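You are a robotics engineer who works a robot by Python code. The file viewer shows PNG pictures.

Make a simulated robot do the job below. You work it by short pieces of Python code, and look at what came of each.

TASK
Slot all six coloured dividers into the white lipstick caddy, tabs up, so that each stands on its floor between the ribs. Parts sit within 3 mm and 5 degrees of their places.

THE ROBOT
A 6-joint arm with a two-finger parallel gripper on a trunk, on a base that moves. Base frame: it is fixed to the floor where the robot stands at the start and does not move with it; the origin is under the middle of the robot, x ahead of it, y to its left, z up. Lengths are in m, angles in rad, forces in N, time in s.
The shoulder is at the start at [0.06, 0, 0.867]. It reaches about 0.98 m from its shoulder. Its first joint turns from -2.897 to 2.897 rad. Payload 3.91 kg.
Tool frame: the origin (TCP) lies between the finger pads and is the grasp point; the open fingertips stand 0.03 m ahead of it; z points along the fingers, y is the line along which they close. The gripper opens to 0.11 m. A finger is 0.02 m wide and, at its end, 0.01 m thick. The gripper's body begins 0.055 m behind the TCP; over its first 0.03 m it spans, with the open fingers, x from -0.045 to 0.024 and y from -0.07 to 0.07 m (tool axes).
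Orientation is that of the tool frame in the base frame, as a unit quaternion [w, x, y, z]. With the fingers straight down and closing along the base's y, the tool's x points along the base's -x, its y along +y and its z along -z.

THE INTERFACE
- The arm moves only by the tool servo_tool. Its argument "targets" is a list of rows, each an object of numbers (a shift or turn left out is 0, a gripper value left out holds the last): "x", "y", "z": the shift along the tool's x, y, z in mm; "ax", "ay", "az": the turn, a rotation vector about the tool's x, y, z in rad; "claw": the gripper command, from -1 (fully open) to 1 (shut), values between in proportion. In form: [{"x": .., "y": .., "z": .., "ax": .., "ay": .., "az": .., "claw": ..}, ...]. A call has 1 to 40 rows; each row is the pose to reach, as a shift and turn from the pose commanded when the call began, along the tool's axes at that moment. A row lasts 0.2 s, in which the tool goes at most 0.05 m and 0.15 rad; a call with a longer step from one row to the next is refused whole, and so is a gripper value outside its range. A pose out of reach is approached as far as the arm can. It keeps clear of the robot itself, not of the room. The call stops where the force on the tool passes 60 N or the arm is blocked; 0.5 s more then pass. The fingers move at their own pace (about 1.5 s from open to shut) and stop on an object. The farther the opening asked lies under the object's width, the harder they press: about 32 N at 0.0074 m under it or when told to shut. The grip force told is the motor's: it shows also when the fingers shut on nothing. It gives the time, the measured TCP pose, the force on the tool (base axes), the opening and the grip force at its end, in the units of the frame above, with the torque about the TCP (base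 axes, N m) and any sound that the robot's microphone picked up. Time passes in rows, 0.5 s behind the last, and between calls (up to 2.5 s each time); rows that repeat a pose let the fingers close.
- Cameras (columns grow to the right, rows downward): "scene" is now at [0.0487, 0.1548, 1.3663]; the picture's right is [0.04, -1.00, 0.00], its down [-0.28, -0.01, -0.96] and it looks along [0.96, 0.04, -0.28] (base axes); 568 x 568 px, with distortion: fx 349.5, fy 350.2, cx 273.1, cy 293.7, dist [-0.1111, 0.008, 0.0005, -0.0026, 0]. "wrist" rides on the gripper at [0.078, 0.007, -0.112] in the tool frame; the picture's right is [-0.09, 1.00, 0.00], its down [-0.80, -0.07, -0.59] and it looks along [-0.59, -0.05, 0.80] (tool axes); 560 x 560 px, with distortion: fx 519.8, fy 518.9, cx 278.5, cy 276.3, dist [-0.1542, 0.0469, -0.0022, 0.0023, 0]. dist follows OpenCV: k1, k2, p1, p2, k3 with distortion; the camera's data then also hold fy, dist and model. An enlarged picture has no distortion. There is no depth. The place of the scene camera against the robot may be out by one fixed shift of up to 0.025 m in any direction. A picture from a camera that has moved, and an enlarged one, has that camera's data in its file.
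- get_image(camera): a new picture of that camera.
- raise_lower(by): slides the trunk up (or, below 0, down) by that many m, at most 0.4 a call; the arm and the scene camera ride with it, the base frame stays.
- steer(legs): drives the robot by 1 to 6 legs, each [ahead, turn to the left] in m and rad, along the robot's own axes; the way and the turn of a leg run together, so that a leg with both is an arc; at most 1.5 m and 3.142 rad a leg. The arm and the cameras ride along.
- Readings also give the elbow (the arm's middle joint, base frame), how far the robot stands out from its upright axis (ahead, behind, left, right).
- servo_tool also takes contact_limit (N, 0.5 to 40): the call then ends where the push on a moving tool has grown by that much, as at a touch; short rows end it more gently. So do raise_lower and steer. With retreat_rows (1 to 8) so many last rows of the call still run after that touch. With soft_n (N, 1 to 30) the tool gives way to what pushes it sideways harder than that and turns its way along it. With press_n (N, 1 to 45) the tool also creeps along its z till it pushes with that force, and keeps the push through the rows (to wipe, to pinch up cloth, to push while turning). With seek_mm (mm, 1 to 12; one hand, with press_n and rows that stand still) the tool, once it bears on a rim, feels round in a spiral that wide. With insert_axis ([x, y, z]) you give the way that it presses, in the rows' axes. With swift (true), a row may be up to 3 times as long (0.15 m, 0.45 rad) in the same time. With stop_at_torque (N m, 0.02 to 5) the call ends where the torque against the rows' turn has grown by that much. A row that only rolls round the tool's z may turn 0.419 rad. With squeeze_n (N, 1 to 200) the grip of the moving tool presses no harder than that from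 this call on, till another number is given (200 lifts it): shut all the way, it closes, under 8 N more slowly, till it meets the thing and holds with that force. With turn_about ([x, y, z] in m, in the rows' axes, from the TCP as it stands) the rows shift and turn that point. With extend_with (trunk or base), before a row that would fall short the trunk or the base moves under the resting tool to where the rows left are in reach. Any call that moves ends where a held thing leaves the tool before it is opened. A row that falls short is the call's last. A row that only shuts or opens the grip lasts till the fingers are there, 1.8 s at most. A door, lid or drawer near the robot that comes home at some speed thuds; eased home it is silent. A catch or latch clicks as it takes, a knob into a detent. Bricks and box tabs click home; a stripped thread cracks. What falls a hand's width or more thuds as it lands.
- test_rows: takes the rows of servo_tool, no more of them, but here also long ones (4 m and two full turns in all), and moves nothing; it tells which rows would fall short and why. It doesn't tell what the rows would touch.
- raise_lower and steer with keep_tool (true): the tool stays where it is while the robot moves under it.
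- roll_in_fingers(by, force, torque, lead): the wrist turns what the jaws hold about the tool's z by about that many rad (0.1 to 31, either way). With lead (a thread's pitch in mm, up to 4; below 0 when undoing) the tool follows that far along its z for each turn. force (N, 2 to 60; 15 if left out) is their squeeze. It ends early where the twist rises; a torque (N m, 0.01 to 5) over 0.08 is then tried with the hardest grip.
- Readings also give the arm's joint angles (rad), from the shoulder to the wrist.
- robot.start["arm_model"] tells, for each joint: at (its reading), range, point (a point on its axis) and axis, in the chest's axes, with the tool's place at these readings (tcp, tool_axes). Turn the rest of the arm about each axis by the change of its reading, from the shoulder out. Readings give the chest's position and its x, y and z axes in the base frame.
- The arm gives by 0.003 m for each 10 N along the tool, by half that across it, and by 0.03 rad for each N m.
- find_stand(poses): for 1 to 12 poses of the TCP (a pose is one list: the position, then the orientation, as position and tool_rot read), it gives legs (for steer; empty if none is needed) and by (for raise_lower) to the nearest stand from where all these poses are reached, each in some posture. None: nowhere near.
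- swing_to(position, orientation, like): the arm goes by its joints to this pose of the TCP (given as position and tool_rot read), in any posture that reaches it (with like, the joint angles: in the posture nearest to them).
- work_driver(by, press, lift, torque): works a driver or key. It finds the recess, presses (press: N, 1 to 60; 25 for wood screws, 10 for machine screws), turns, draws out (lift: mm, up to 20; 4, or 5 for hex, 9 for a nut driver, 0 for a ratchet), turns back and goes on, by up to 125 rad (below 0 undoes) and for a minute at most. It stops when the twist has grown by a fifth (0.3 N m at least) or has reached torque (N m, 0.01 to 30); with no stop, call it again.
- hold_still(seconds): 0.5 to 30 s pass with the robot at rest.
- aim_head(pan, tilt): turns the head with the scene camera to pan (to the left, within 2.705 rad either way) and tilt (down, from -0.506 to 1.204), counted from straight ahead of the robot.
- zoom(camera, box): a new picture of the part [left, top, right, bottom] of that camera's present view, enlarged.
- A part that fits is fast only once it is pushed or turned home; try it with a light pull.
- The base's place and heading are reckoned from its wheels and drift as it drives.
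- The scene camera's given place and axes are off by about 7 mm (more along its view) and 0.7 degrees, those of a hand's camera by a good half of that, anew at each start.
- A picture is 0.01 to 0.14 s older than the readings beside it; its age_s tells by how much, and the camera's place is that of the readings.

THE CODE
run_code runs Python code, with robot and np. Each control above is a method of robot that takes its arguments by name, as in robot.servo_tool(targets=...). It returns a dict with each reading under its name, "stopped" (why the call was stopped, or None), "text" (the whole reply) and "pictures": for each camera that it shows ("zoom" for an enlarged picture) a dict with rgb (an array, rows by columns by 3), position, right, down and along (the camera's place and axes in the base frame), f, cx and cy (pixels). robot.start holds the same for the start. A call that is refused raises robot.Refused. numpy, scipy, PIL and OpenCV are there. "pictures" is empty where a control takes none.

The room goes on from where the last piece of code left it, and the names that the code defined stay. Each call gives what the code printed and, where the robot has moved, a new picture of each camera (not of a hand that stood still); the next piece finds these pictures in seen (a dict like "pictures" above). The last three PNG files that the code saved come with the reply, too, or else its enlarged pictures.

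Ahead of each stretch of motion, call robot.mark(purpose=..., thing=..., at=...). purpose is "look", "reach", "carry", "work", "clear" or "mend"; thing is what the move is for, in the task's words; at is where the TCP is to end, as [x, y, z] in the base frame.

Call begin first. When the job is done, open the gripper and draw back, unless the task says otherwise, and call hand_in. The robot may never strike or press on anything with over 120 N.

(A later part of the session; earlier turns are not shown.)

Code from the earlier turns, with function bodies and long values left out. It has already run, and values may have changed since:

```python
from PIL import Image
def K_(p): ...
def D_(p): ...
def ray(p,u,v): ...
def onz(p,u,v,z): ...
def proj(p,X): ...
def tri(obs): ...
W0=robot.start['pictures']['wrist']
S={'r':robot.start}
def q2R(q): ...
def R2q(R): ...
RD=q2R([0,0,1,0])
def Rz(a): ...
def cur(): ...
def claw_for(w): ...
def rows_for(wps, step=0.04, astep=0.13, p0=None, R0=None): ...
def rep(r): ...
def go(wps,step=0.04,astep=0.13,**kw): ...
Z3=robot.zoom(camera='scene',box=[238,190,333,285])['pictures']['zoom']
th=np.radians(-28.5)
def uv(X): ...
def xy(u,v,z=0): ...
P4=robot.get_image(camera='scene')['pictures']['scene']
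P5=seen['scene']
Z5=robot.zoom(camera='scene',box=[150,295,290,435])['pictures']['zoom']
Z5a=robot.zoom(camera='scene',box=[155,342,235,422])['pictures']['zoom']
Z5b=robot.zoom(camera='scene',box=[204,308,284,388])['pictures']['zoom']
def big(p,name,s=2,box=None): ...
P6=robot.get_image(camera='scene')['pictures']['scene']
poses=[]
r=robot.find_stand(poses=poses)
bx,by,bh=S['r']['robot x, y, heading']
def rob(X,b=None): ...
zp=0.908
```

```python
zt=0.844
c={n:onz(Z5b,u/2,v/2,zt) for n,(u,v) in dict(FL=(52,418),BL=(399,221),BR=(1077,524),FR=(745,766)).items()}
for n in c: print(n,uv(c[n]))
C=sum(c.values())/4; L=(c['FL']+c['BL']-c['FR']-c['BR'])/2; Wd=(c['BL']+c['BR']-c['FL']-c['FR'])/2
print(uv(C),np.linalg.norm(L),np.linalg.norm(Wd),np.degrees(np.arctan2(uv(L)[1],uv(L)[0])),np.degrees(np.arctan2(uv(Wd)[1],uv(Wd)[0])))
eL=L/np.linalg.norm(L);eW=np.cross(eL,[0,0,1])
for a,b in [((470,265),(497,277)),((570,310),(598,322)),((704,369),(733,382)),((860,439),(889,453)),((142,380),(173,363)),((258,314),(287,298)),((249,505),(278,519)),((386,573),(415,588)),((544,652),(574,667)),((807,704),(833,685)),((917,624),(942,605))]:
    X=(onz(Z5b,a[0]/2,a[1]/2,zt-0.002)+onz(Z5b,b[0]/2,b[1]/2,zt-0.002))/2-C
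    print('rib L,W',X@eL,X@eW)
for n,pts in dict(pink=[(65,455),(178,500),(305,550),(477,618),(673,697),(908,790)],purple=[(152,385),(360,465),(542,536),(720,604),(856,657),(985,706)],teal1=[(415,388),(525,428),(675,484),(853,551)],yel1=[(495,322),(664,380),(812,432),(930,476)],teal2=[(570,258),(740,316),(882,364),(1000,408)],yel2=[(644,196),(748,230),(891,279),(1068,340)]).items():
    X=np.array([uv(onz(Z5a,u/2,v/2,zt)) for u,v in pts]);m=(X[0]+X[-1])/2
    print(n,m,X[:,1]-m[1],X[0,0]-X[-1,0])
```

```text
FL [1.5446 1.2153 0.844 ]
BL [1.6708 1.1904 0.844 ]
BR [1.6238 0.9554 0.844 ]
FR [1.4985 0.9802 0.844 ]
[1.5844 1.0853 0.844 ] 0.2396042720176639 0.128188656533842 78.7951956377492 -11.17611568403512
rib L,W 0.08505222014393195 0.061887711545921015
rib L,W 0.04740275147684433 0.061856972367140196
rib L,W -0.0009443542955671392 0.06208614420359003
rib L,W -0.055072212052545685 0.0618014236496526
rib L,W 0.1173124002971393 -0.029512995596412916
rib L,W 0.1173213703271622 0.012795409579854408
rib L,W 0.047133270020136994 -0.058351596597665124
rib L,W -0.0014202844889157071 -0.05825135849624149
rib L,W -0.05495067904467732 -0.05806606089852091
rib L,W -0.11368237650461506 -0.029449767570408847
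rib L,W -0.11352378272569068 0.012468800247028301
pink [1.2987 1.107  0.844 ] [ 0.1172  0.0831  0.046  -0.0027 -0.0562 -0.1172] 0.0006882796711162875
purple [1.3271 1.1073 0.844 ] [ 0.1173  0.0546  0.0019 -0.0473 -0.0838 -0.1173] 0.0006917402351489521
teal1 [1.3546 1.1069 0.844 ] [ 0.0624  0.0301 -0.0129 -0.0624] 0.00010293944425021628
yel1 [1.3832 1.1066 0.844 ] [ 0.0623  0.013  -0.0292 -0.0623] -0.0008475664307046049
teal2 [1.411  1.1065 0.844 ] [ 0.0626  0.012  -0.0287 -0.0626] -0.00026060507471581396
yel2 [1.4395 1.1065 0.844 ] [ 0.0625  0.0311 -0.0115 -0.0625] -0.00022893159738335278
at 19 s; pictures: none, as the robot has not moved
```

```python
rep(robot.aim_head(pan=1.45,tilt=0.97))
P7=robot.get_image(camera='scene')['pictures']['scene'];big(P7,'p7.png')
print(rob(P7['position']))
```

```text
t 20.9 stopped None pos [1.1613, -0.3342, 1.2502] rot [0.0, 0.351, 0.937, 0.0] F [-0.2, -0.7, 0.5] T [-0.02, -0.01, 0.01] open 0.1099 grip 0.1 base [0.7792, -0.0443, -0.123] j [0.604, 0.038, 0.0, 1.662, 0.002, 1.442, -0.009]
[-0.0624  0.2392  1.4898]
at 21 s; pictures: scene, wrist, p7.png
```

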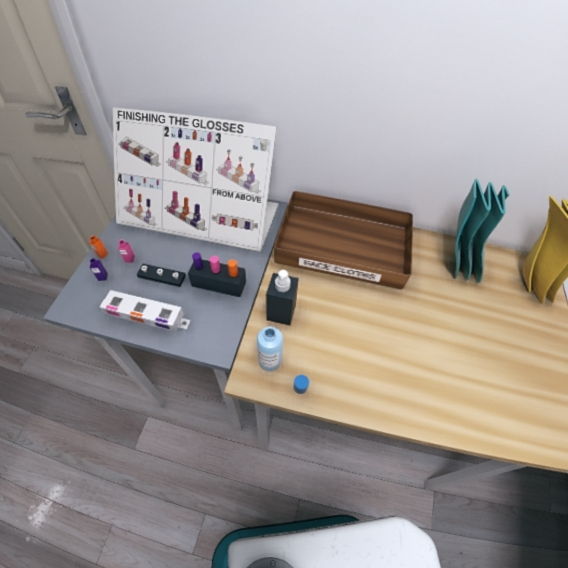

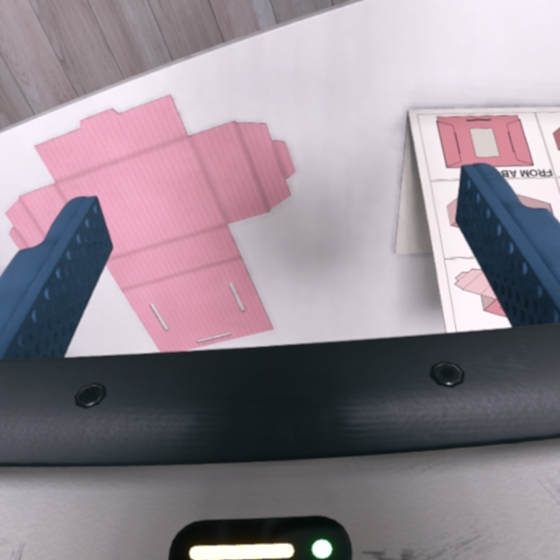

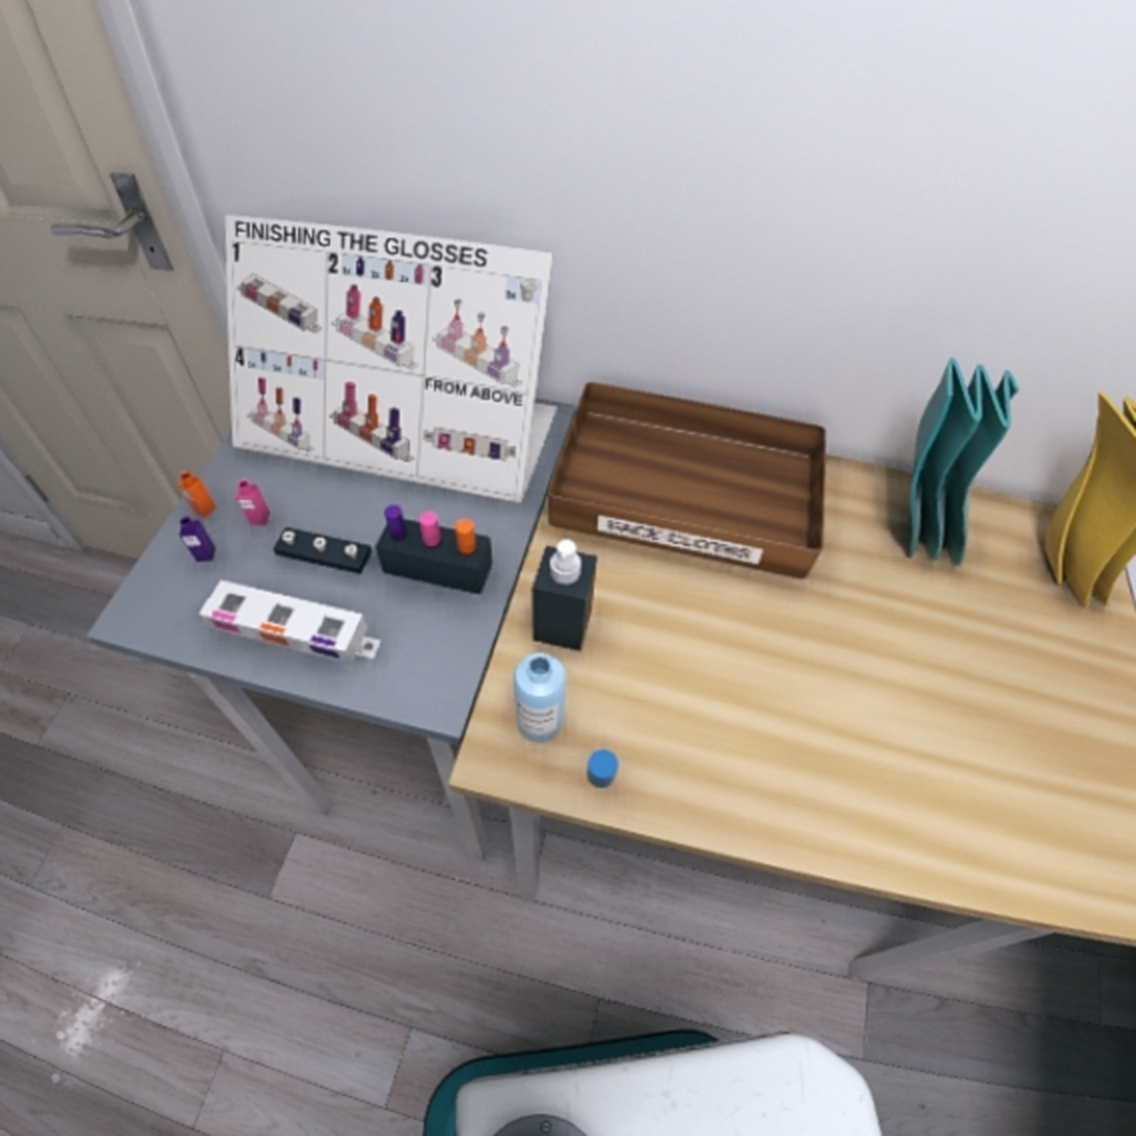

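```python
Z7=robot.zoom(camera='scene',box=[200,388,380,568])['pictures']['zoom'];big(Z7,'z7.png',2,(0,340,568,568))
for z in (0.15,0.25,0.32):
    print(z,[rob(onz(P7,u/2,v/2,z))[:2] for u,v in [(424,1133),(426,1108),(440,1080),(470,1060),(520,1051),(600,1041),(680,1031),(700,1032),(718,1040)]])
print('leg',uv(onz(P7,850/2,976/2,0)),uv(onz(P7,852/2,960/2,0)))
print('plate',[rob(onz(P7,u/2,v/2,0.908))[:2] for u,v in [(470,1082),(795,1034),(865,1080)]])
```

```text
0.15 [array([-0.27  ,  0.1282]), array([-0.2649,  0.1643]), array([-0.24  ,  0.2033]), array([-0.1889,  0.2281]), array([-0.1056,  0.2324]), array([0.0283, 0.2307]), array([0.1642, 0.2267]), array([0.1975, 0.2201]), array([0.2252, 0.2031])]
0.25 [array([-0.2545,  0.1365]), array([-0.2498,  0.1698]), array([-0.2267,  0.206 ]), array([-0.1795,  0.2289]), array([-0.1024,  0.2329]), array([0.0215, 0.2313]), array([0.1473, 0.2277]), array([0.1781, 0.2215]), array([0.2038, 0.2058])]
0.32 [array([-0.2436,  0.1423]), array([-0.2392,  0.1738]), array([-0.2174,  0.2079]), array([-0.1729,  0.2295]), array([-0.1001,  0.2332]), array([0.0168, 0.2318]), array([0.1355, 0.2283]), array([0.1646, 0.2225]), array([0.1887, 0.2077])]
leg [1.1137 0.7787 0.    ] [1.1157 0.8095 0.    ]
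plate [array([-0.1184,  0.2202]), array([0.1203, 0.2179]), array([0.1642, 0.178 ])]
at 21 s; pictures: z7.png
```

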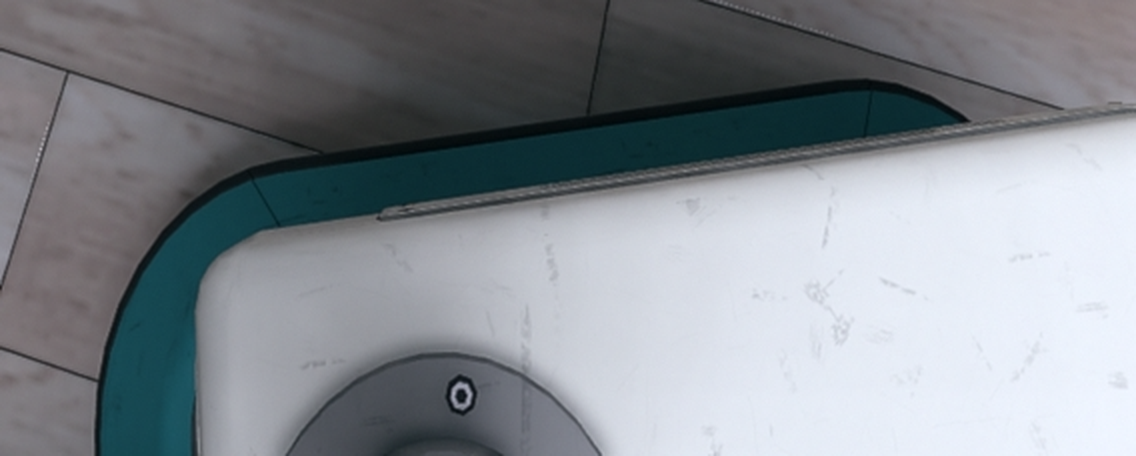

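```python
from scipy.optimize import least_squares
def arc(s,leg,n=1):
    x,y,h=s;d,a=leg
    if abs(a)<1e-6: return np.array([x+d*np.cos(h),y+d*np.sin(h),h])
    R=d/a
    return np.array([x+R*(np.sin(h+a)-np.sin(h)),y-R*(np.cos(h+a)-np.cos(h)),h+a])
def bstate():
    b=S['r']['robot x, y, heading'];q=uv(np.array([b[0],b[1],0]));return np.array([q[0],q[1],b[2]-th])
s0=bstate();goal=np.array([0.85,0.495,0.0])
def res(p): return arc(arc(s0,(p[0],p[1])),(p[0],p[2]))-goal
sol=least_squares(res,[0.1,0.9,-1.2]).x;print(sol)
def clearance(s,pt):
    d=Rz(-s[2])[:2,:2]@(np.array(pt)-s[:2]);e=np.maximum(np.abs(d)-[0.26,0.263],0);return np.linalg.norm(e)
s1=arc(s0,(sol[0],sol[1]))
path=[arc(s0,(sol[0]*t,sol[1]*t)) for t in np.linspace(0.01,1,15)]+[arc(s1,(sol[0]*t,sol[2]*t)) for t in np.linspace(0.01,1,15)]
print(min(clearance(s,(1.128,0.778)) for s in path),min(clearance(s,(0.487,0.778)) for s in path),s1)
# reach test, relative to present shoulder
b=S['r']['robot x, y, heading'];sh=np.array(S['r']['chest position'])+Rz(b[2])@[0.06,0,0]
for rad in (0.73,0.745,0.755,0.765):
  for ang,psi in ((63,169),(63,-11)):
    mid=sh+Rz(b[2]+0.5)@[0.55,0,-0.05]
    tgt=sh+Rz(b[2]+np.radians(ang))@[rad,0,-0.325]
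    rows=rows_for([(mid,Rz(b[2]+0.8)@RD),(tgt+[0,0,0.07],Rz(b[2]+np.radians(psi))@RD),(tgt,None)],0.2,0.6)
    print(rad,psi,robot.test_rows(targets=rows)['text'])
tgt=sh+Rz(b[2]+np.radians(87))@[0.63,0,-0.325]
print(robot.test_rows(targets=rows_for([(mid,Rz(b[2]+0.8)@RD),(tgt+[0,0,0.07],Rz(b[2]+np.radians(90))@RD),(tgt,None)],0.2,0.6))['text'])
```

```text
[ 0.1173  1.1229 -1.4973]
0.026907252554180344 0.0843534259379818 [0.7719 0.4224 1.4973]
0.73 169 would fall short: row 7, 8 (row 7: joint 6 at its end (1 is at the shoulder); short by 0.028 m and 1.379 rad; another posture of the arm reaches the last pose; with extend_with the robot looks for a place from which the rows are in reach)
0.73 -11 every row is in reach
0.745 169 would fall short: row 7, 8 (row 7: joint 6 at its end (1 is at the shoulder); short by 0.029 m and 1.396 rad; another posture of the arm reaches the last pose; with extend_with the robot looks for a place from which the rows are in reach)
0.745 -11 every row is in reach
0.755 169 would fall short: row 7, 8 (row 7: joint 6 at its end (1 is at the shoulder); short by 0.03 m and 1.396 rad; another posture of the arm reaches the last pose; with extend_with the robot looks for a place from which the rows are in reach)
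0.755 -11 every row is in reach
0.765 169 would fall short: row 7, 8 (row 7: joint 6 at its end (1 is at the shoulder); short by 0.03 m and 1.396 rad; another posture of the arm reaches the last pose; with extend_with the robot looks for a place from which the rows are in reach)
0.765 -11 every row is in reach
every row is in reach
at 21 s; pictures: scene, wrist
```

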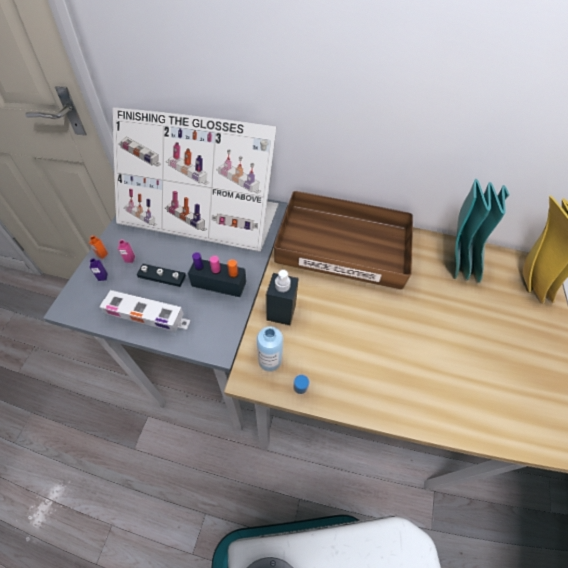

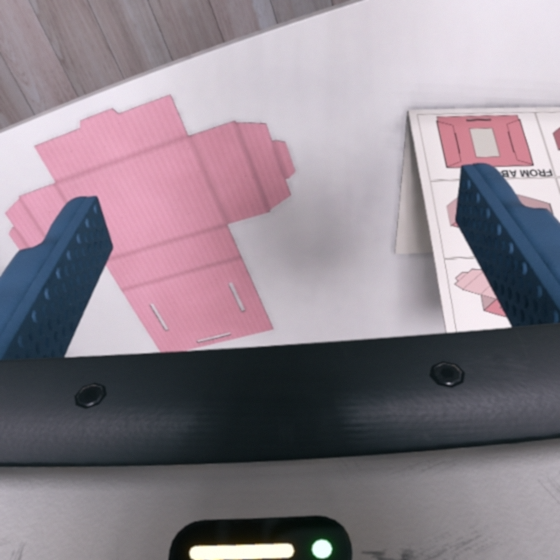

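```python
goal=np.array([0.835,0.49,0.0]);sol=least_squares(res,[0.1,0.9,-1.2]).x;print(sol)
endh=xy(0.835+0.41,0.49-0.24,1.35)
robot.mark(purpose='reach',thing='dividers in their rack',at=[float(t) for t in endh])
rep(robot.raise_lower(by=0.10))
rep(robot.steer(legs=[[float(sol[0]),float(sol[1])],[float(sol[0]),float(sol[2])]]))
print(bstate())
P8=robot.get_image(camera='scene')['pictures']['scene'];big(P8,'p8.png')
```

```text
[ 0.111   1.2003 -1.5747]
t 22.6 stopped None pos [1.1609, -0.3327, 1.3497] rot [0.0, 0.351, 0.937, 0.0] F [0.7, 0.2, -0.2] T [-0.01, -0.02, 0.02] open 0.1099 grip 0.0 base [0.7792, -0.0443, -0.123] j [0.604, 0.038, 0.0, 1.66, 0.002, 1.442, -0.009]
t 30.6 stopped None pos [1.2275, -0.3547, 1.3498] rot [0.001, 0.51, 0.86, 0.0] F [0.5, -0.8, 0.3] T [0.01, 0.02, -0.01] open 0.1099 grip 0.2 base [0.9739, 0.0448, -0.477] j [0.606, 0.037, 0.0, 1.662, 0.003, 1.44, -0.01]
[0.8345 0.5041 0.0204]
at 31 s; pictures: scene, wrist, p8.png
```

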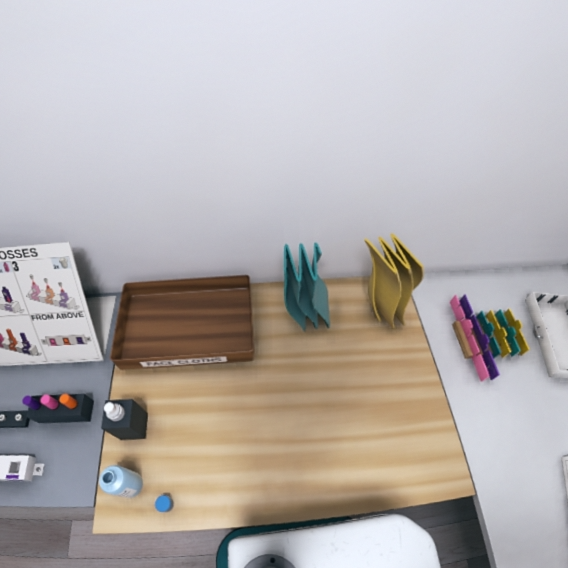

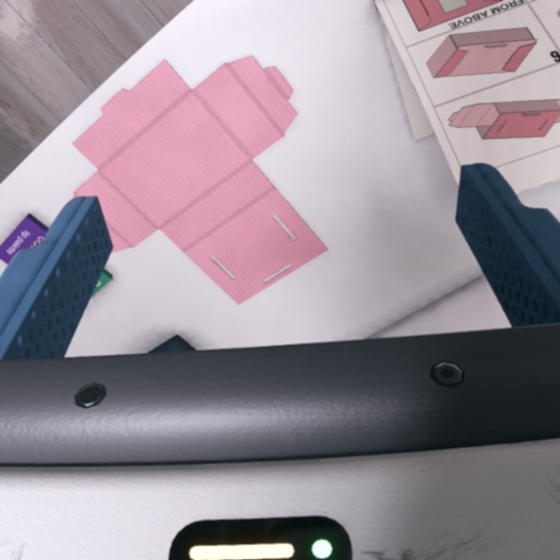

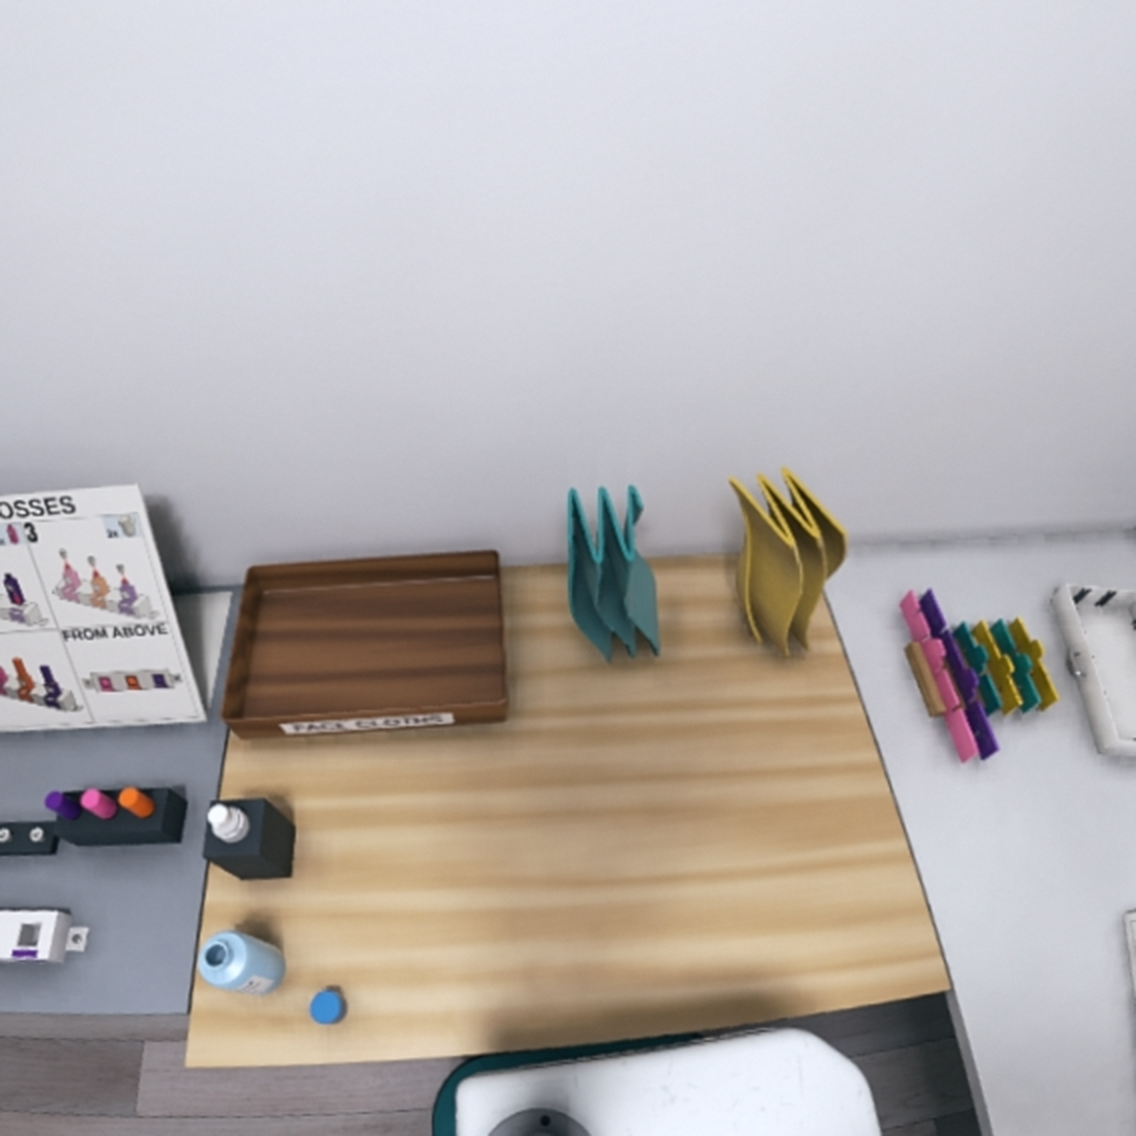

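```python
a=rob(onz(P8,186/2,1066/2,0.8));b_=rob(onz(P8,949/2,989/2,0.8));print(a,b_,np.arctan2((b_-a)[1],(b_-a)[0]))
print(uv(onz(P8,186/2,1066/2,0.8)),uv(onz(P8,949/2,989/2,0.8)))
print('P7 edge',uv(onz(P7,449/2,784/2,0.8)),uv(onz(P7,1135/2,940/2,0.8)), 'leg2',uv(onz(P7,535/2,898/2,0)),uv(onz(P7,517/2,894/2,0)))
print('plate',[rob(onz(P8,u/2,v/2,1.008))[:2] for u,v in [(472,1078),(797,1028)]])
print('base',[rob(onz(P8,u/2,v/2,0.22))[:2] for u,v in [(475,1056),(560,1045),(660,1034)]])
```

```text
[-0.4245  0.2497  0.8   ] [0.3564 0.2224 0.8   ] -0.034878068043388805
[0.405 0.745 0.8  ] [1.1863 0.7337 0.8   ]
P7 edge [0.407  0.7321 0.8   ] [1.1131 0.7292 0.8   ] leg2 [0.473  0.7813 0.    ] [0.4357 0.7797 0.    ]
plate [array([-0.1217,  0.2241]), array([0.1176, 0.2235])]
base [array([-0.1881,  0.2346]), array([-0.0434,  0.2349]), array([0.1288, 0.2288])]
at 31 s; pictures: none, as the robot has not moved
```

```python
robot.mark(purpose='reach',thing='dividers in their rack',at=[float(t) for t in xy(1.62,0.31,1.35)])
rep(robot.steer(legs=[[0.05,-0.06],[0.26,0.01],[0.04,0.12]]))
print(bstate())
rep(robot.aim_head(pan=0.72,tilt=1.0))
P9=robot.get_image(camera='scene')['pictures']['scene'];big(P9,'p9.png')
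print(S['r']['text'])
```

```text
t 34.5 stopped None pos [1.5527, -0.5162, 1.3506] rot [0.0, 0.483, 0.876, 0.001] F [-0.5, -0.1, 0.3] T [0.01, -0.03, 0.02] open 0.1099 grip 0.0 base [1.2753, -0.1328, -0.415] j [0.606, 0.037, 0.0, 1.662, 0.002, 1.442, -0.01]
[1.1841 0.4918 0.0824]
t 36.0 stopped None pos [1.5531, -0.5163, 1.3505] rot [0.0, 0.482, 0.876, 0.001] F [-0.2, -0.7, -0.8] T [0.02, 0.01, 0.0] open 0.1099 grip 0.0 base [1.2753, -0.1328, -0.415] j [0.606, 0.037, 0.0, 1.662, 0.002, 1.442, -0.01]
t: 36.0
position: [1.5531, -0.5163, 1.3505]
tool_rot: [0.0, 0.482, 0.876, 0.001]
ft_force: [-0.2, -0.7, -0.8]
wrist_torque: [0.02, 0.01, 0.0]
opening: 0.1099
grasp_force: 0.0
joint angles: [0.606, 0.037, 0.0, 1.662, 0.002, 1.442, -0.01]
elbow: [1.3585, -0.1999, 1.5673]
trunk travel left (down, up): [-0.592, 0.018]
robot x, y, heading: [1.2753, -0.1328, -0.415]
stands out: [0.463, 0.26, 0.279, 0.305]
chest position: [1.2748, -0.1321, 1.1664]
chest axes: [[0.9161, -0.401, -0.0001], [0.401, 0.9161, 0.0], [0.0001, 0.0, 1.0]]
head pan, tilt: [0.721, 1.002]
at 36 s; pictures: scene, wrist, p9.png
```

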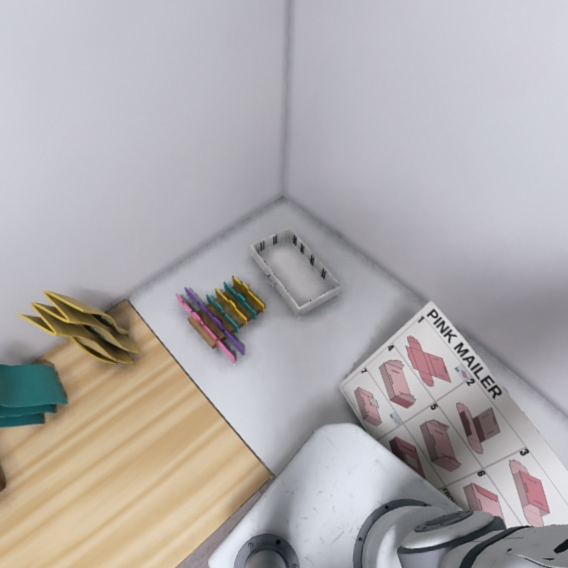

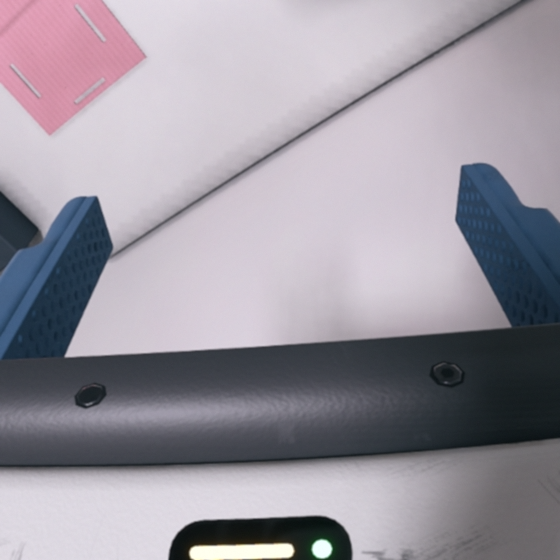

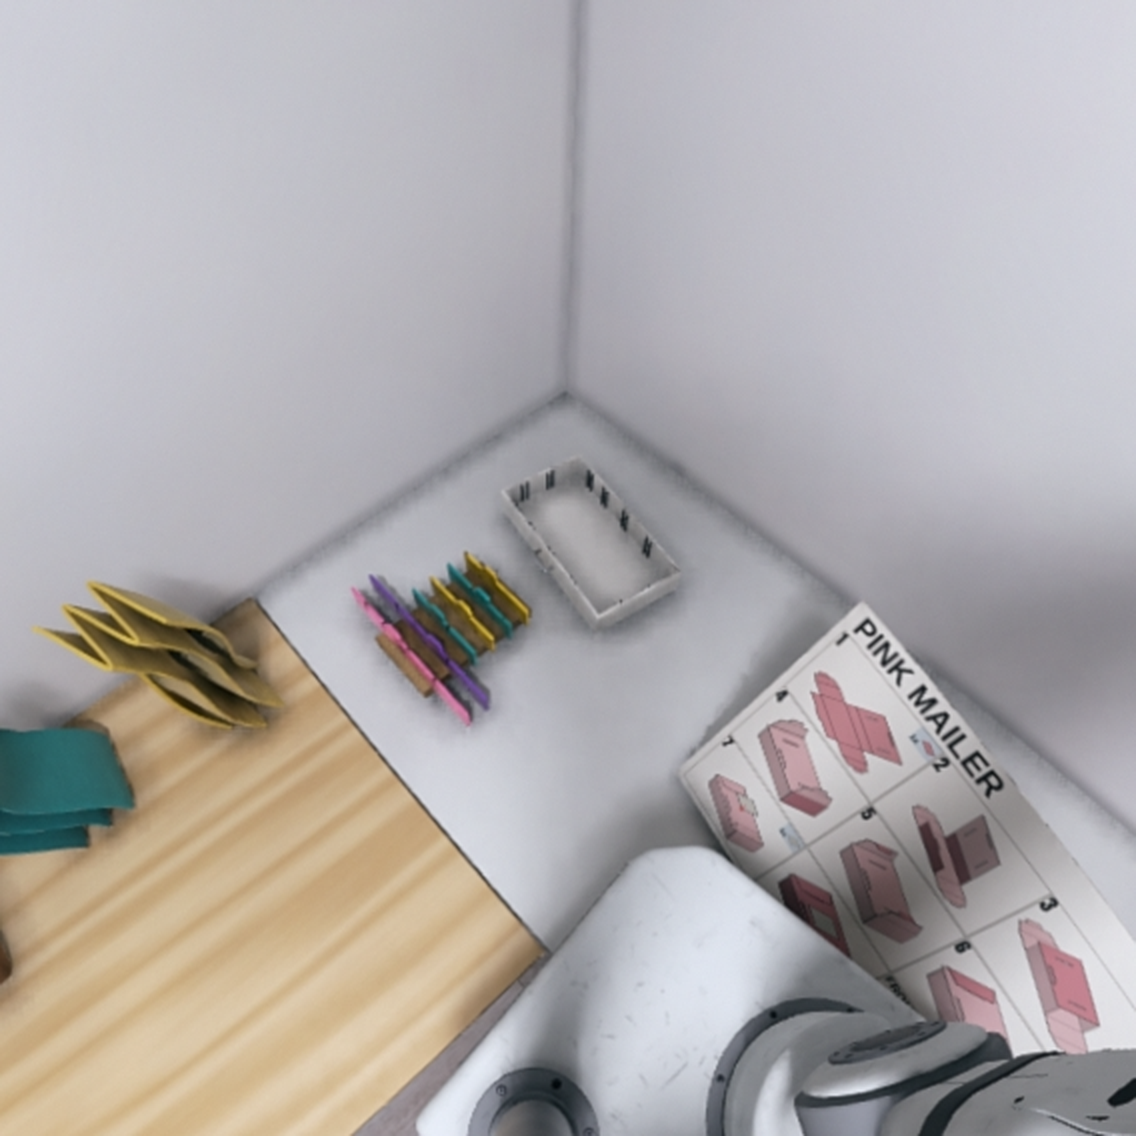

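```python
Z9a=robot.zoom(camera='scene',box=[168,266,273,371])['pictures']['zoom'];big(Z9a,'z9a.png')
Z9b=robot.zoom(camera='scene',box=[243,220,348,325])['pictures']['zoom'];big(Z9b,'z9b.png')
print({a:b for a,b in Z9a.items() if a!='rgb'})
print('wall corner',uv(onz(P9,567/2,395/2,0.8)),'table corner',uv(onz(P9,546/2,953/2,0.8)),'card',uv(onz(P9,678/2,773/2,0.8)),uv(onz(P9,862/2,601/2,1.067)))
print('cloth',[uv(onz(P9,u/2,v/2,1.045)) for u,v in [(33,629),(92,583),(137,640),(108,668),(205,630)]])
```

```text
{'position': array([1.3477, 0.0626, 1.5862]), 'right': array([ 0.3031, -0.9529,  0.    ]), 'down': array([-0.8026, -0.2553, -0.5391]), 'along': array([ 0.5137,  0.1635, -0.8422]), 'f': 1865.9, 'cx': 568.5, 'cy': 149.7, 'age_s': 0.028}
wall corner [1.7867 1.3067 0.8   ] table corner [1.1958 0.7407 0.8   ] card [1.4371 0.7724 0.8   ] [1.5787 0.7316 1.067 ]
cloth [array([1.015 , 1.2485, 1.045 ]), array([1.0817, 1.2557, 1.045 ]), array([1.0874, 1.1646, 1.045 ]), array([1.0538, 1.1572, 1.045 ]), array([1.14 , 1.129, 1.045])]
at 36 s; pictures: z9a.png, z9b.png
```

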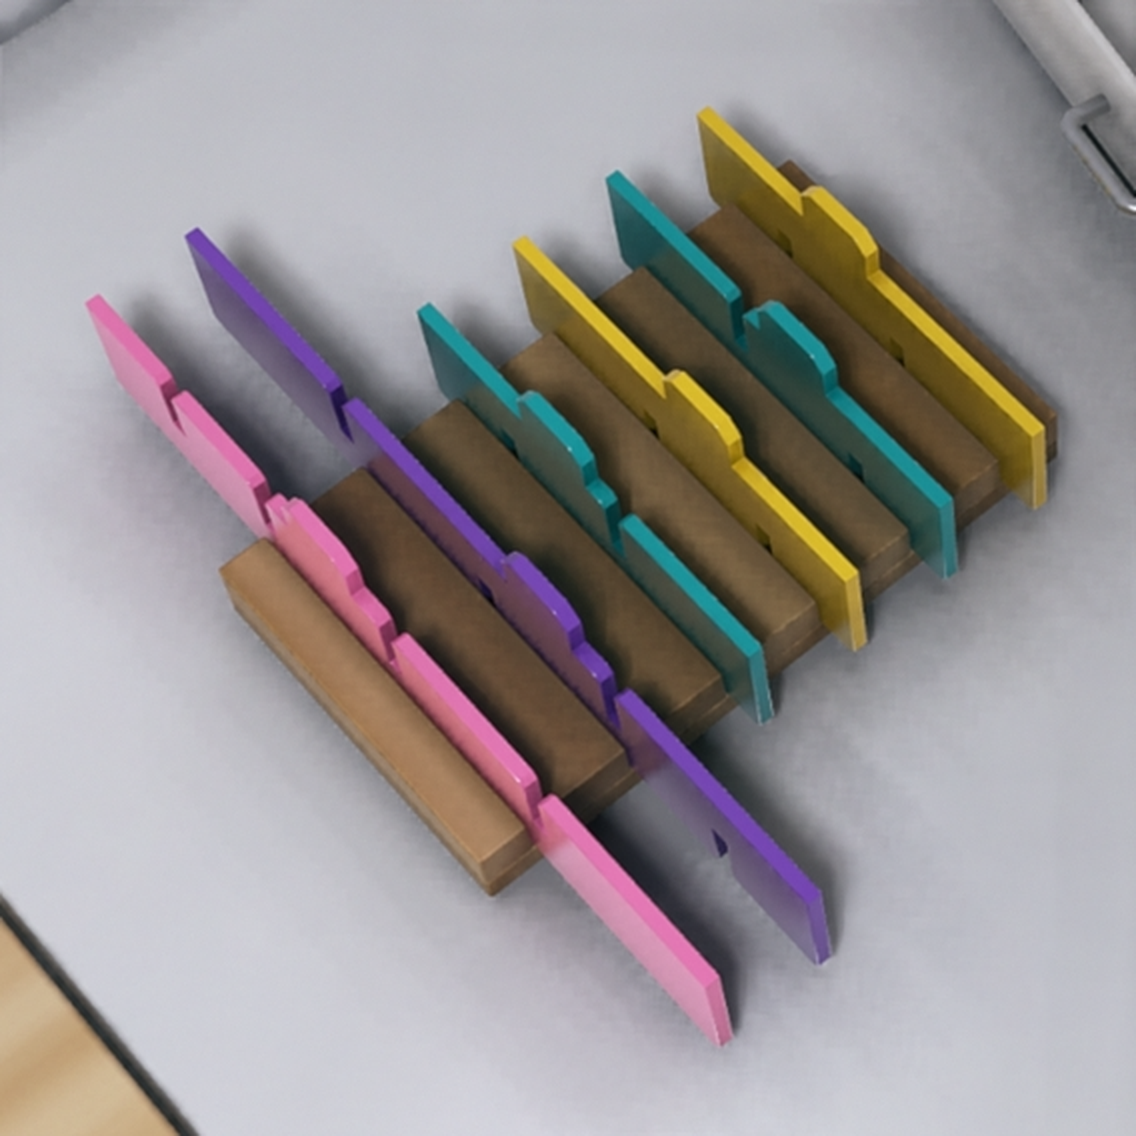

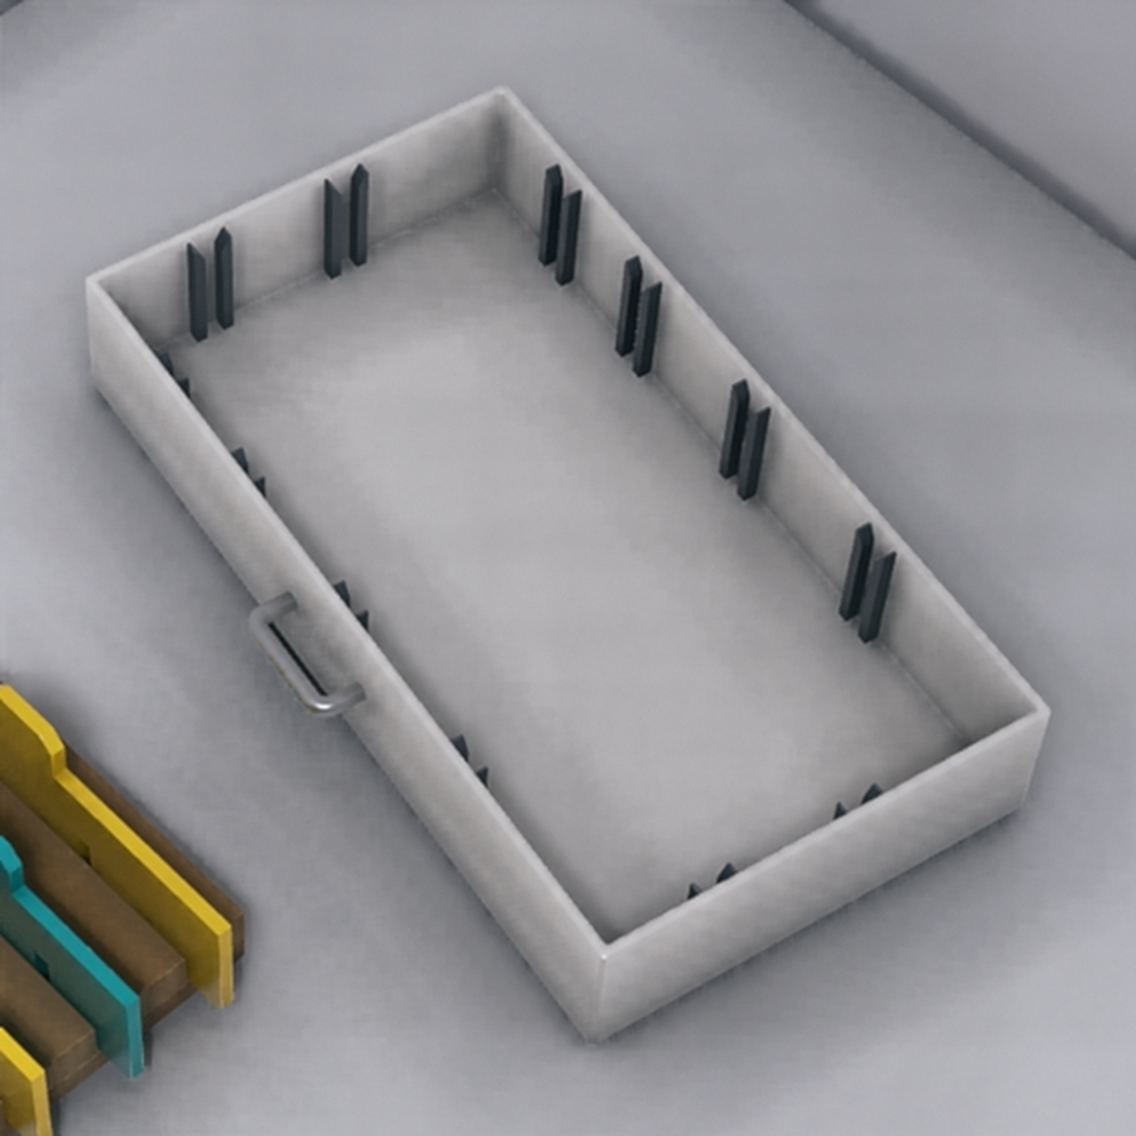

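```python
def h(u,s=2): return (u+0.5)/s-0.5
zt=0.844
c={n:uv(onz(Z9b,h(u),h(v),zt)) for n,(u,v) in dict(FL=(87,278),BL=(504,86),BR=(1050,711),FR=(604,958)).items()}
for n in c: print(n,c[n])
C=sum(c.values())/4; L=(c['FL']+c['BL']-c['FR']-c['BR'])/2; Wd=(c['BL']+c['BR']-c['FL']-c['FR'])/2
print(C,np.linalg.norm(L),np.linalg.norm(Wd),np.degrees(np.arctan2(L[1],L[0])),np.degrees(np.arctan2(Wd[1],Wd[0])))
eL=L/np.linalg.norm(L);eW=np.cross(eL,[0,0,1])
for n,pts in dict(pink=[(86,302),(98,295),(704,985),(718,977)],purple=[(185,235),(197,228),(806,903),(820,895)],teal1=[(417,310),(429,303),(747,658),(761,650)],yel1=[(513,244),(526,236),(843,582),(857,574)],teal2=[(606,178),(618,171),(938,507),(951,499)],yel2=[(697,114),(709,107),(1031,434),(1044,427)]).items():
    X=np.array([uv(onz(Z9a,h(u),h(v),zt)) for u,v in pts]);m=X.mean(0);d=(X[0]+X[1]-X[2]-X[3])/2
    print(n,m,np.linalg.norm(d),np.degrees(np.arctan2(d[1],d[0])),np.linalg.norm(X[0]-X[1]),np.linalg.norm(X[2]-X[3]))
def onu(p,u_,v_,u0):
    o,d=ray(p,u_,v_);o=uv(o);d=uv(d);return o+d*(u0-o[0])/d[0]
u0=uv(onz(Z5a,h(65),h(455),zt))[0]
print('pink profile',[ (onu(Z5a,h(a),h(b),u0)[1:]-[1.107,0]) for a,b in [(65,455),(83,583),(906,795),(908,921),(338,561),(335,537),(352,526),(403,546),(421,571),(424,597),(172,557),(182,562),(466,682),(477,686)]])
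print('caddy h',onu(Z5b,h(745),h(766),1.4985),onu(Z5b,h(746),h(910),1.4985))
b=S['r']['robot x, y, heading'];sh=uv(np.array(S['r']['chest position'])+Rz(b[2])@[0.06,0,0]);print(sh,np.linalg.norm((C+0.083*eL-0.01*eW-sh)[:2]))
ZF1=robot.zoom(camera='wrist',box=[20,180,140,300])['pictures']['zoom'];ZF2=robot.zoom(camera='wrist',box=[430,145,550,265])['pictures']['zoom']
Image.fromarray(np.hstack([ZF1['rgb'],ZF2['rgb']])).save('f.png')
```

```text
FL [1.55   1.1983 0.844 ]
BL [1.6755 1.1708 0.844 ]
BR [1.6259 0.9384 0.844 ]
FR [1.4998 0.9649 0.844 ]
[1.5878 1.0681 0.844 ] 0.23817417127307033 0.12863946803877105 77.89863221823417 -12.12484326599547
pink [1.303 1.096 0.844] 0.23227188350948283 88.59556420465354 0.0032086381852775027 0.0033692458207398904
purple [1.331  1.0952 0.844 ] 0.23246465217242518 88.5213713020816 0.0032800580776489925 0.003446394858464649
teal1 [1.359  1.0943 0.844 ] 0.12382968321680972 88.33389290166693 0.0032775141426884 0.003607011661695381
yel1 [1.3872 1.0935 0.844 ] 0.12322527101226348 88.27053730476187 0.0036927692930286255 0.003688233783713022
teal2 [1.4154 1.093  0.844 ] 0.1229915261438356 88.44995184714996 0.0034221012294282723 0.003583738277087193
yel2 [1.4436 1.0923 0.844 ] 0.12291723109081755 88.59045673375991 0.0034956618707457313 0.0035181949700135366
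pink profile [array([0.1174, 0.844 ]), array([0.1191, 0.8062]), array([-0.1158,  0.8416]), array([-0.1134,  0.8058]), array([0.0367, 0.8445]), array([0.0365, 0.8513]), array([0.0309, 0.8565]), array([0.0165, 0.8564]), array([0.0122, 0.8511]), array([0.0125, 0.8438]), array([0.0885, 0.8256]), array([0.0855, 0.8253]), array([0.0035, 0.8235]), array([0.0004, 0.8236])]
caddy h [1.4985 0.9803 0.8441] [1.4985 0.9811 0.8018]
[1.2431 0.4971 1.1664] 0.7430318649918586
at 36 s; pictures: f.png
```

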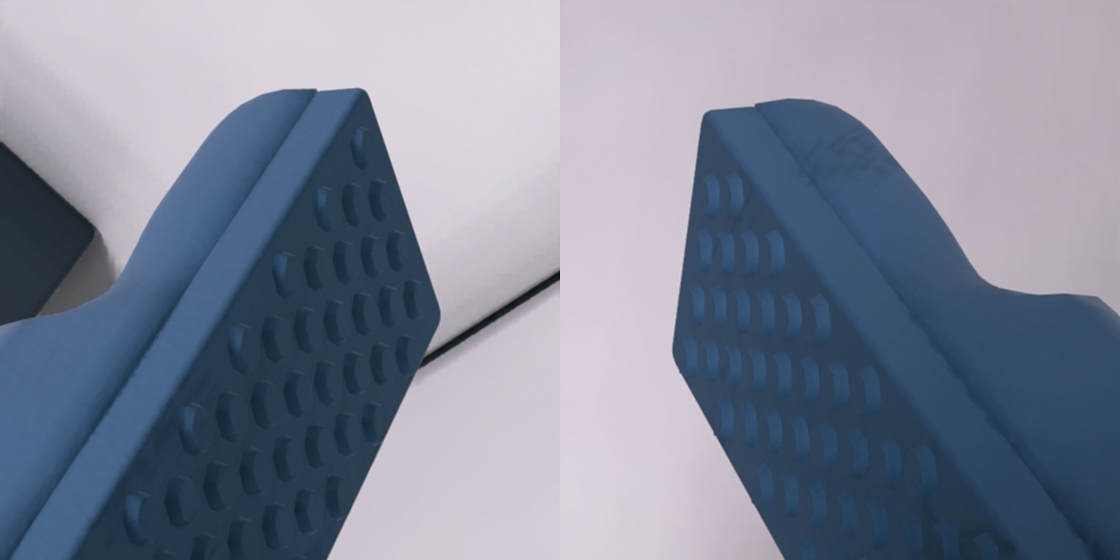

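```python
def camR(p): return np.stack([p['right'],p['down'],p['along']],1)
def intool(p,r):
    R=q2R(r['tool_rot']);return R.T@(np.array(p['position'])-r['position']),R.T@camR(p)
print(intool(W0,robot.start));print(intool(ZF1,S['r']))
g=robot.get_image(camera='wrist');print({k:v for k,v in g.items() if k!='pictures'});print(intool(g['pictures']['wrist'],S['r']))
t0,R0c=intool(ZF1,S['r'])
def toolcam(p,t,R):
    q=dict(p);q['position']=t;q['right'],q['down'],q['along']=R[:,0],R[:,1],R[:,2];return q
FO=[(ZF1,364,87,(0.01,-0.055,0.03)),(ZF1,442,319,(-0.01,-0.055,0.03)),(ZF2,704-560,110,(0.01,0.055,0.03)),(ZF2,671-560,357,(-0.01,0.055,0.03))]
for p,u,v,X in FO:
    q=toolcam(p,t0,R0c);print(proj(q,np.array(X)),(u,v),onz(q,u,v,0.03))
print(ZF1['f'],ZF1['cx'],ZF1['cy'])
```

```text
(array([ 0.0794,  0.0077, -0.1108]), array([[-0.0882, -0.8012, -0.5919],
       [ 0.9961, -0.0704, -0.0532],
       [ 0.001 , -0.5943,  0.8043]]))
(array([ 0.0781,  0.007 , -0.1109]), array([[-0.0901, -0.799 , -0.5945],
       [ 0.9958, -0.0729, -0.0527],
       [-0.0012, -0.5968,  0.8024]]))
{'stopped': None, 'text': 'taken', 'taken': ''}
(array([ 0.0781,  0.007 , -0.1109]), array([[-0.0901, -0.799 , -0.5945],
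       [ 0.9958, -0.0729, -0.0527],
       [-0.0012, -0.5968,  0.8024]]))
[[369.3787  84.1072]] (364, 87) [ 0.0098 -0.0554  0.03  ]
[[449.0173 320.3935]] (442, 319) [-0.0098 -0.0555  0.03  ]
[[136.0637 109.9094]] (144, 110) [0.0099 0.0555 0.03  ]
[[102.9498 363.0275]] (111, 357) [-0.0095  0.0555  0.03  ]
2228.3 1161.8 441.9
at 36 s; pictures: none, as the robot has not moved
```

```python
def Rpsi(deg): return Rz(th+np.radians(deg))@RD
LOG=[]
def snap(tag=''):
    p=robot.get_image(camera='wrist')['pictures']['wrist'];LOG.append((tag,p,S['r']));return p
robot.mark(purpose='reach',thing='pink divider',at=[float(t) for t in xy(1.3036,1.12,0.868)])
wps=[(xy(1.60,0.55,1.30),Rpsi(0)),(xy(1.55,0.77,1.21),Rpsi(30)),(xy(1.48,0.93,1.11),Rpsi(52))]
print(robot.test_rows(targets=rows_for(wps,0.045))['text'])
go(wps,0.045)
W1=snap('pass');print(intool(W1,S['r']));big(W1,'w1.png');print(S['r']['chest position'])
```

```text
every row is in reach
t 39.9 stopped None pos [1.7446, 0.1078, 1.1095] rot [0.001, -0.201, 0.98, -0.002] F [-1.1, -0.3, -0.3] T [0.01, -0.02, 0.0] open 0.1099 grip 0.1 base [1.2753, -0.1327, -0.415] j [-0.979, 0.384, 0.0, 1.887, -0.007, 0.869, 0.166]
  | joints allow a turn about the tool's z of: [2.793, -3.142]
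(array([ 0.0778,  0.0072, -0.1096]), array([[-0.0876, -0.7997, -0.5939],
       [ 0.9962, -0.0705, -0.0521],
       [-0.0003, -0.5963,  0.8028]]))
[1.2746, -0.1322, 1.1665]
at 40 s; pictures: scene, wrist, w1.png
```

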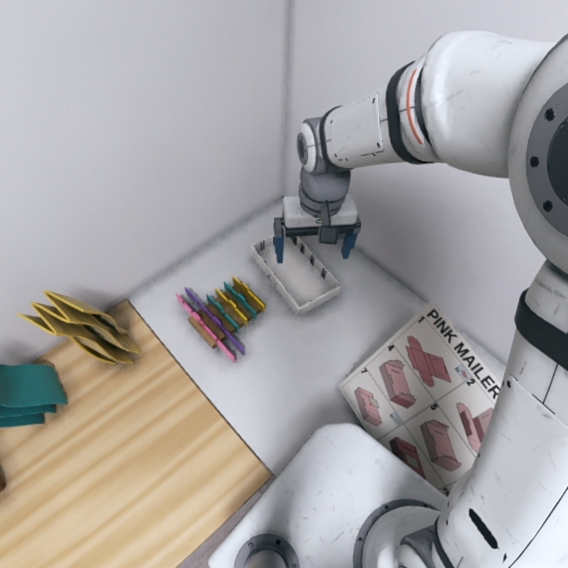

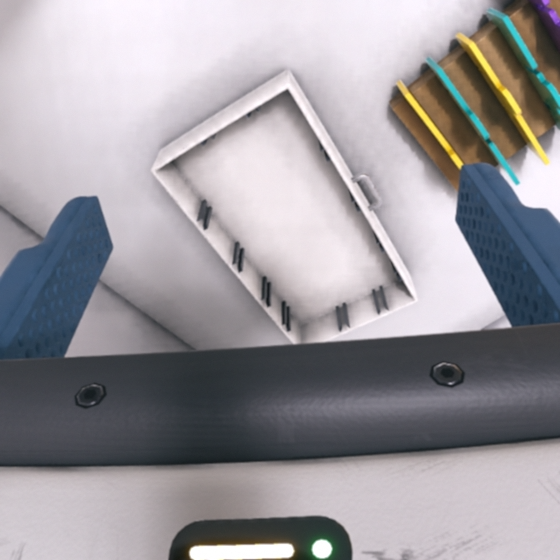

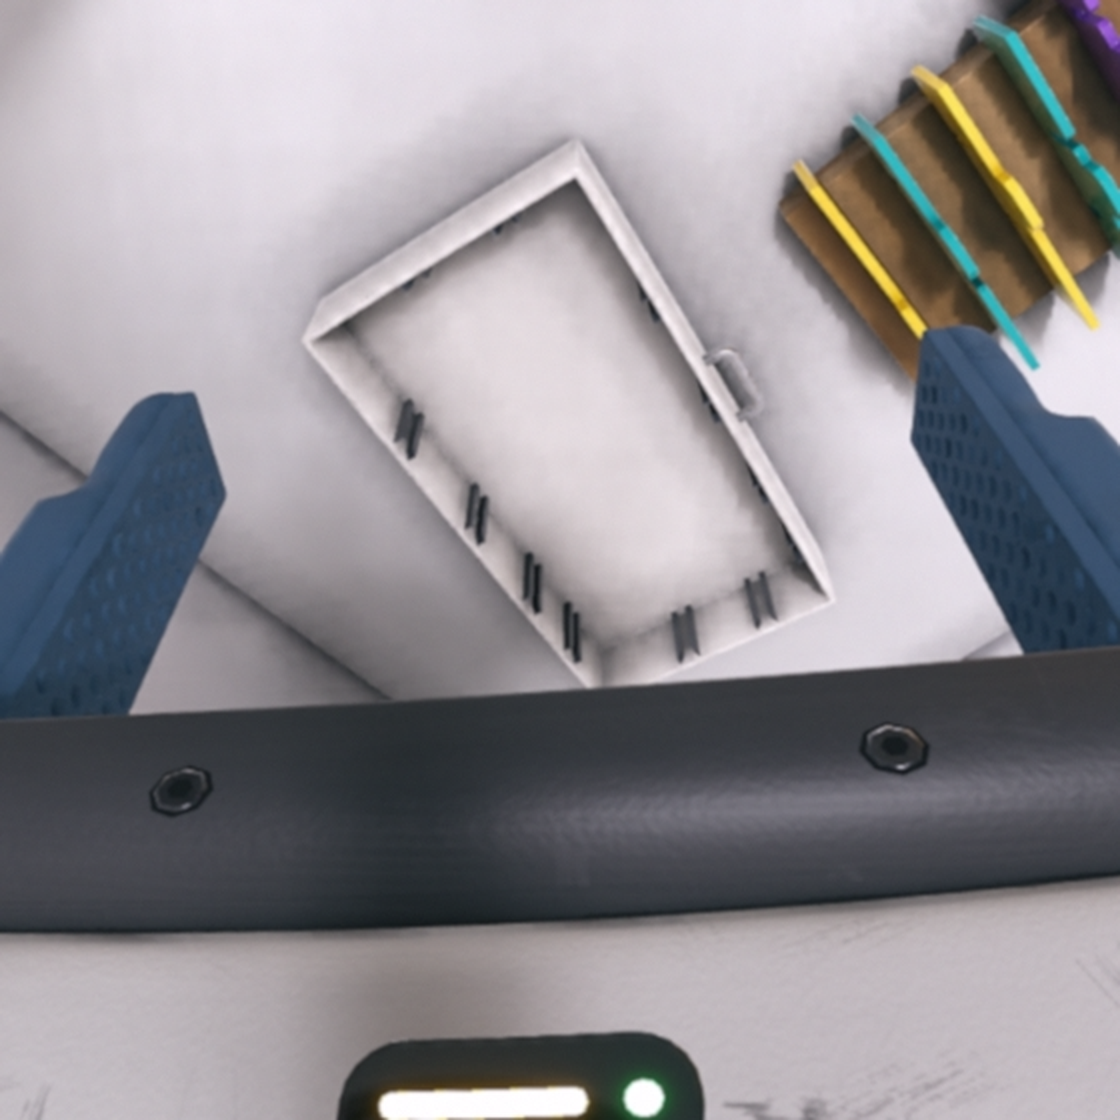

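```python
def zm(cam,box,name=None,s=2):
    p=robot.zoom(camera=cam,box=[int(round(t)) for t in box])['pictures']['zoom'];p['r']=S['r'];p['cam']=cam
    if name: big(p,name,s)
    return p
W1a=zm('wrist',[140,62,425,347],'w1a.png')
W1b=zm('wrist',[370,0,560,190],'w1b.png')
S1g=zm('scene',[268,180,363,275],'s1g.png')
for n,(u,v) in dict(FR=(578,175),BR=(303,341),FL=(835,600)).items(): print(n,uv(onz(W1,h(u),h(v),zt)),c[n])
```

```text
FR [1.4986 0.9547 0.844 ] [1.4998 0.9649 0.844 ]
BR [1.6219 0.9276 0.844 ] [1.6259 0.9384 0.844 ]
FL [1.5442 1.1822 0.844 ] [1.55   1.1983 0.844 ]
at 40 s; pictures: w1a.png, w1b.png, s1g.png
```

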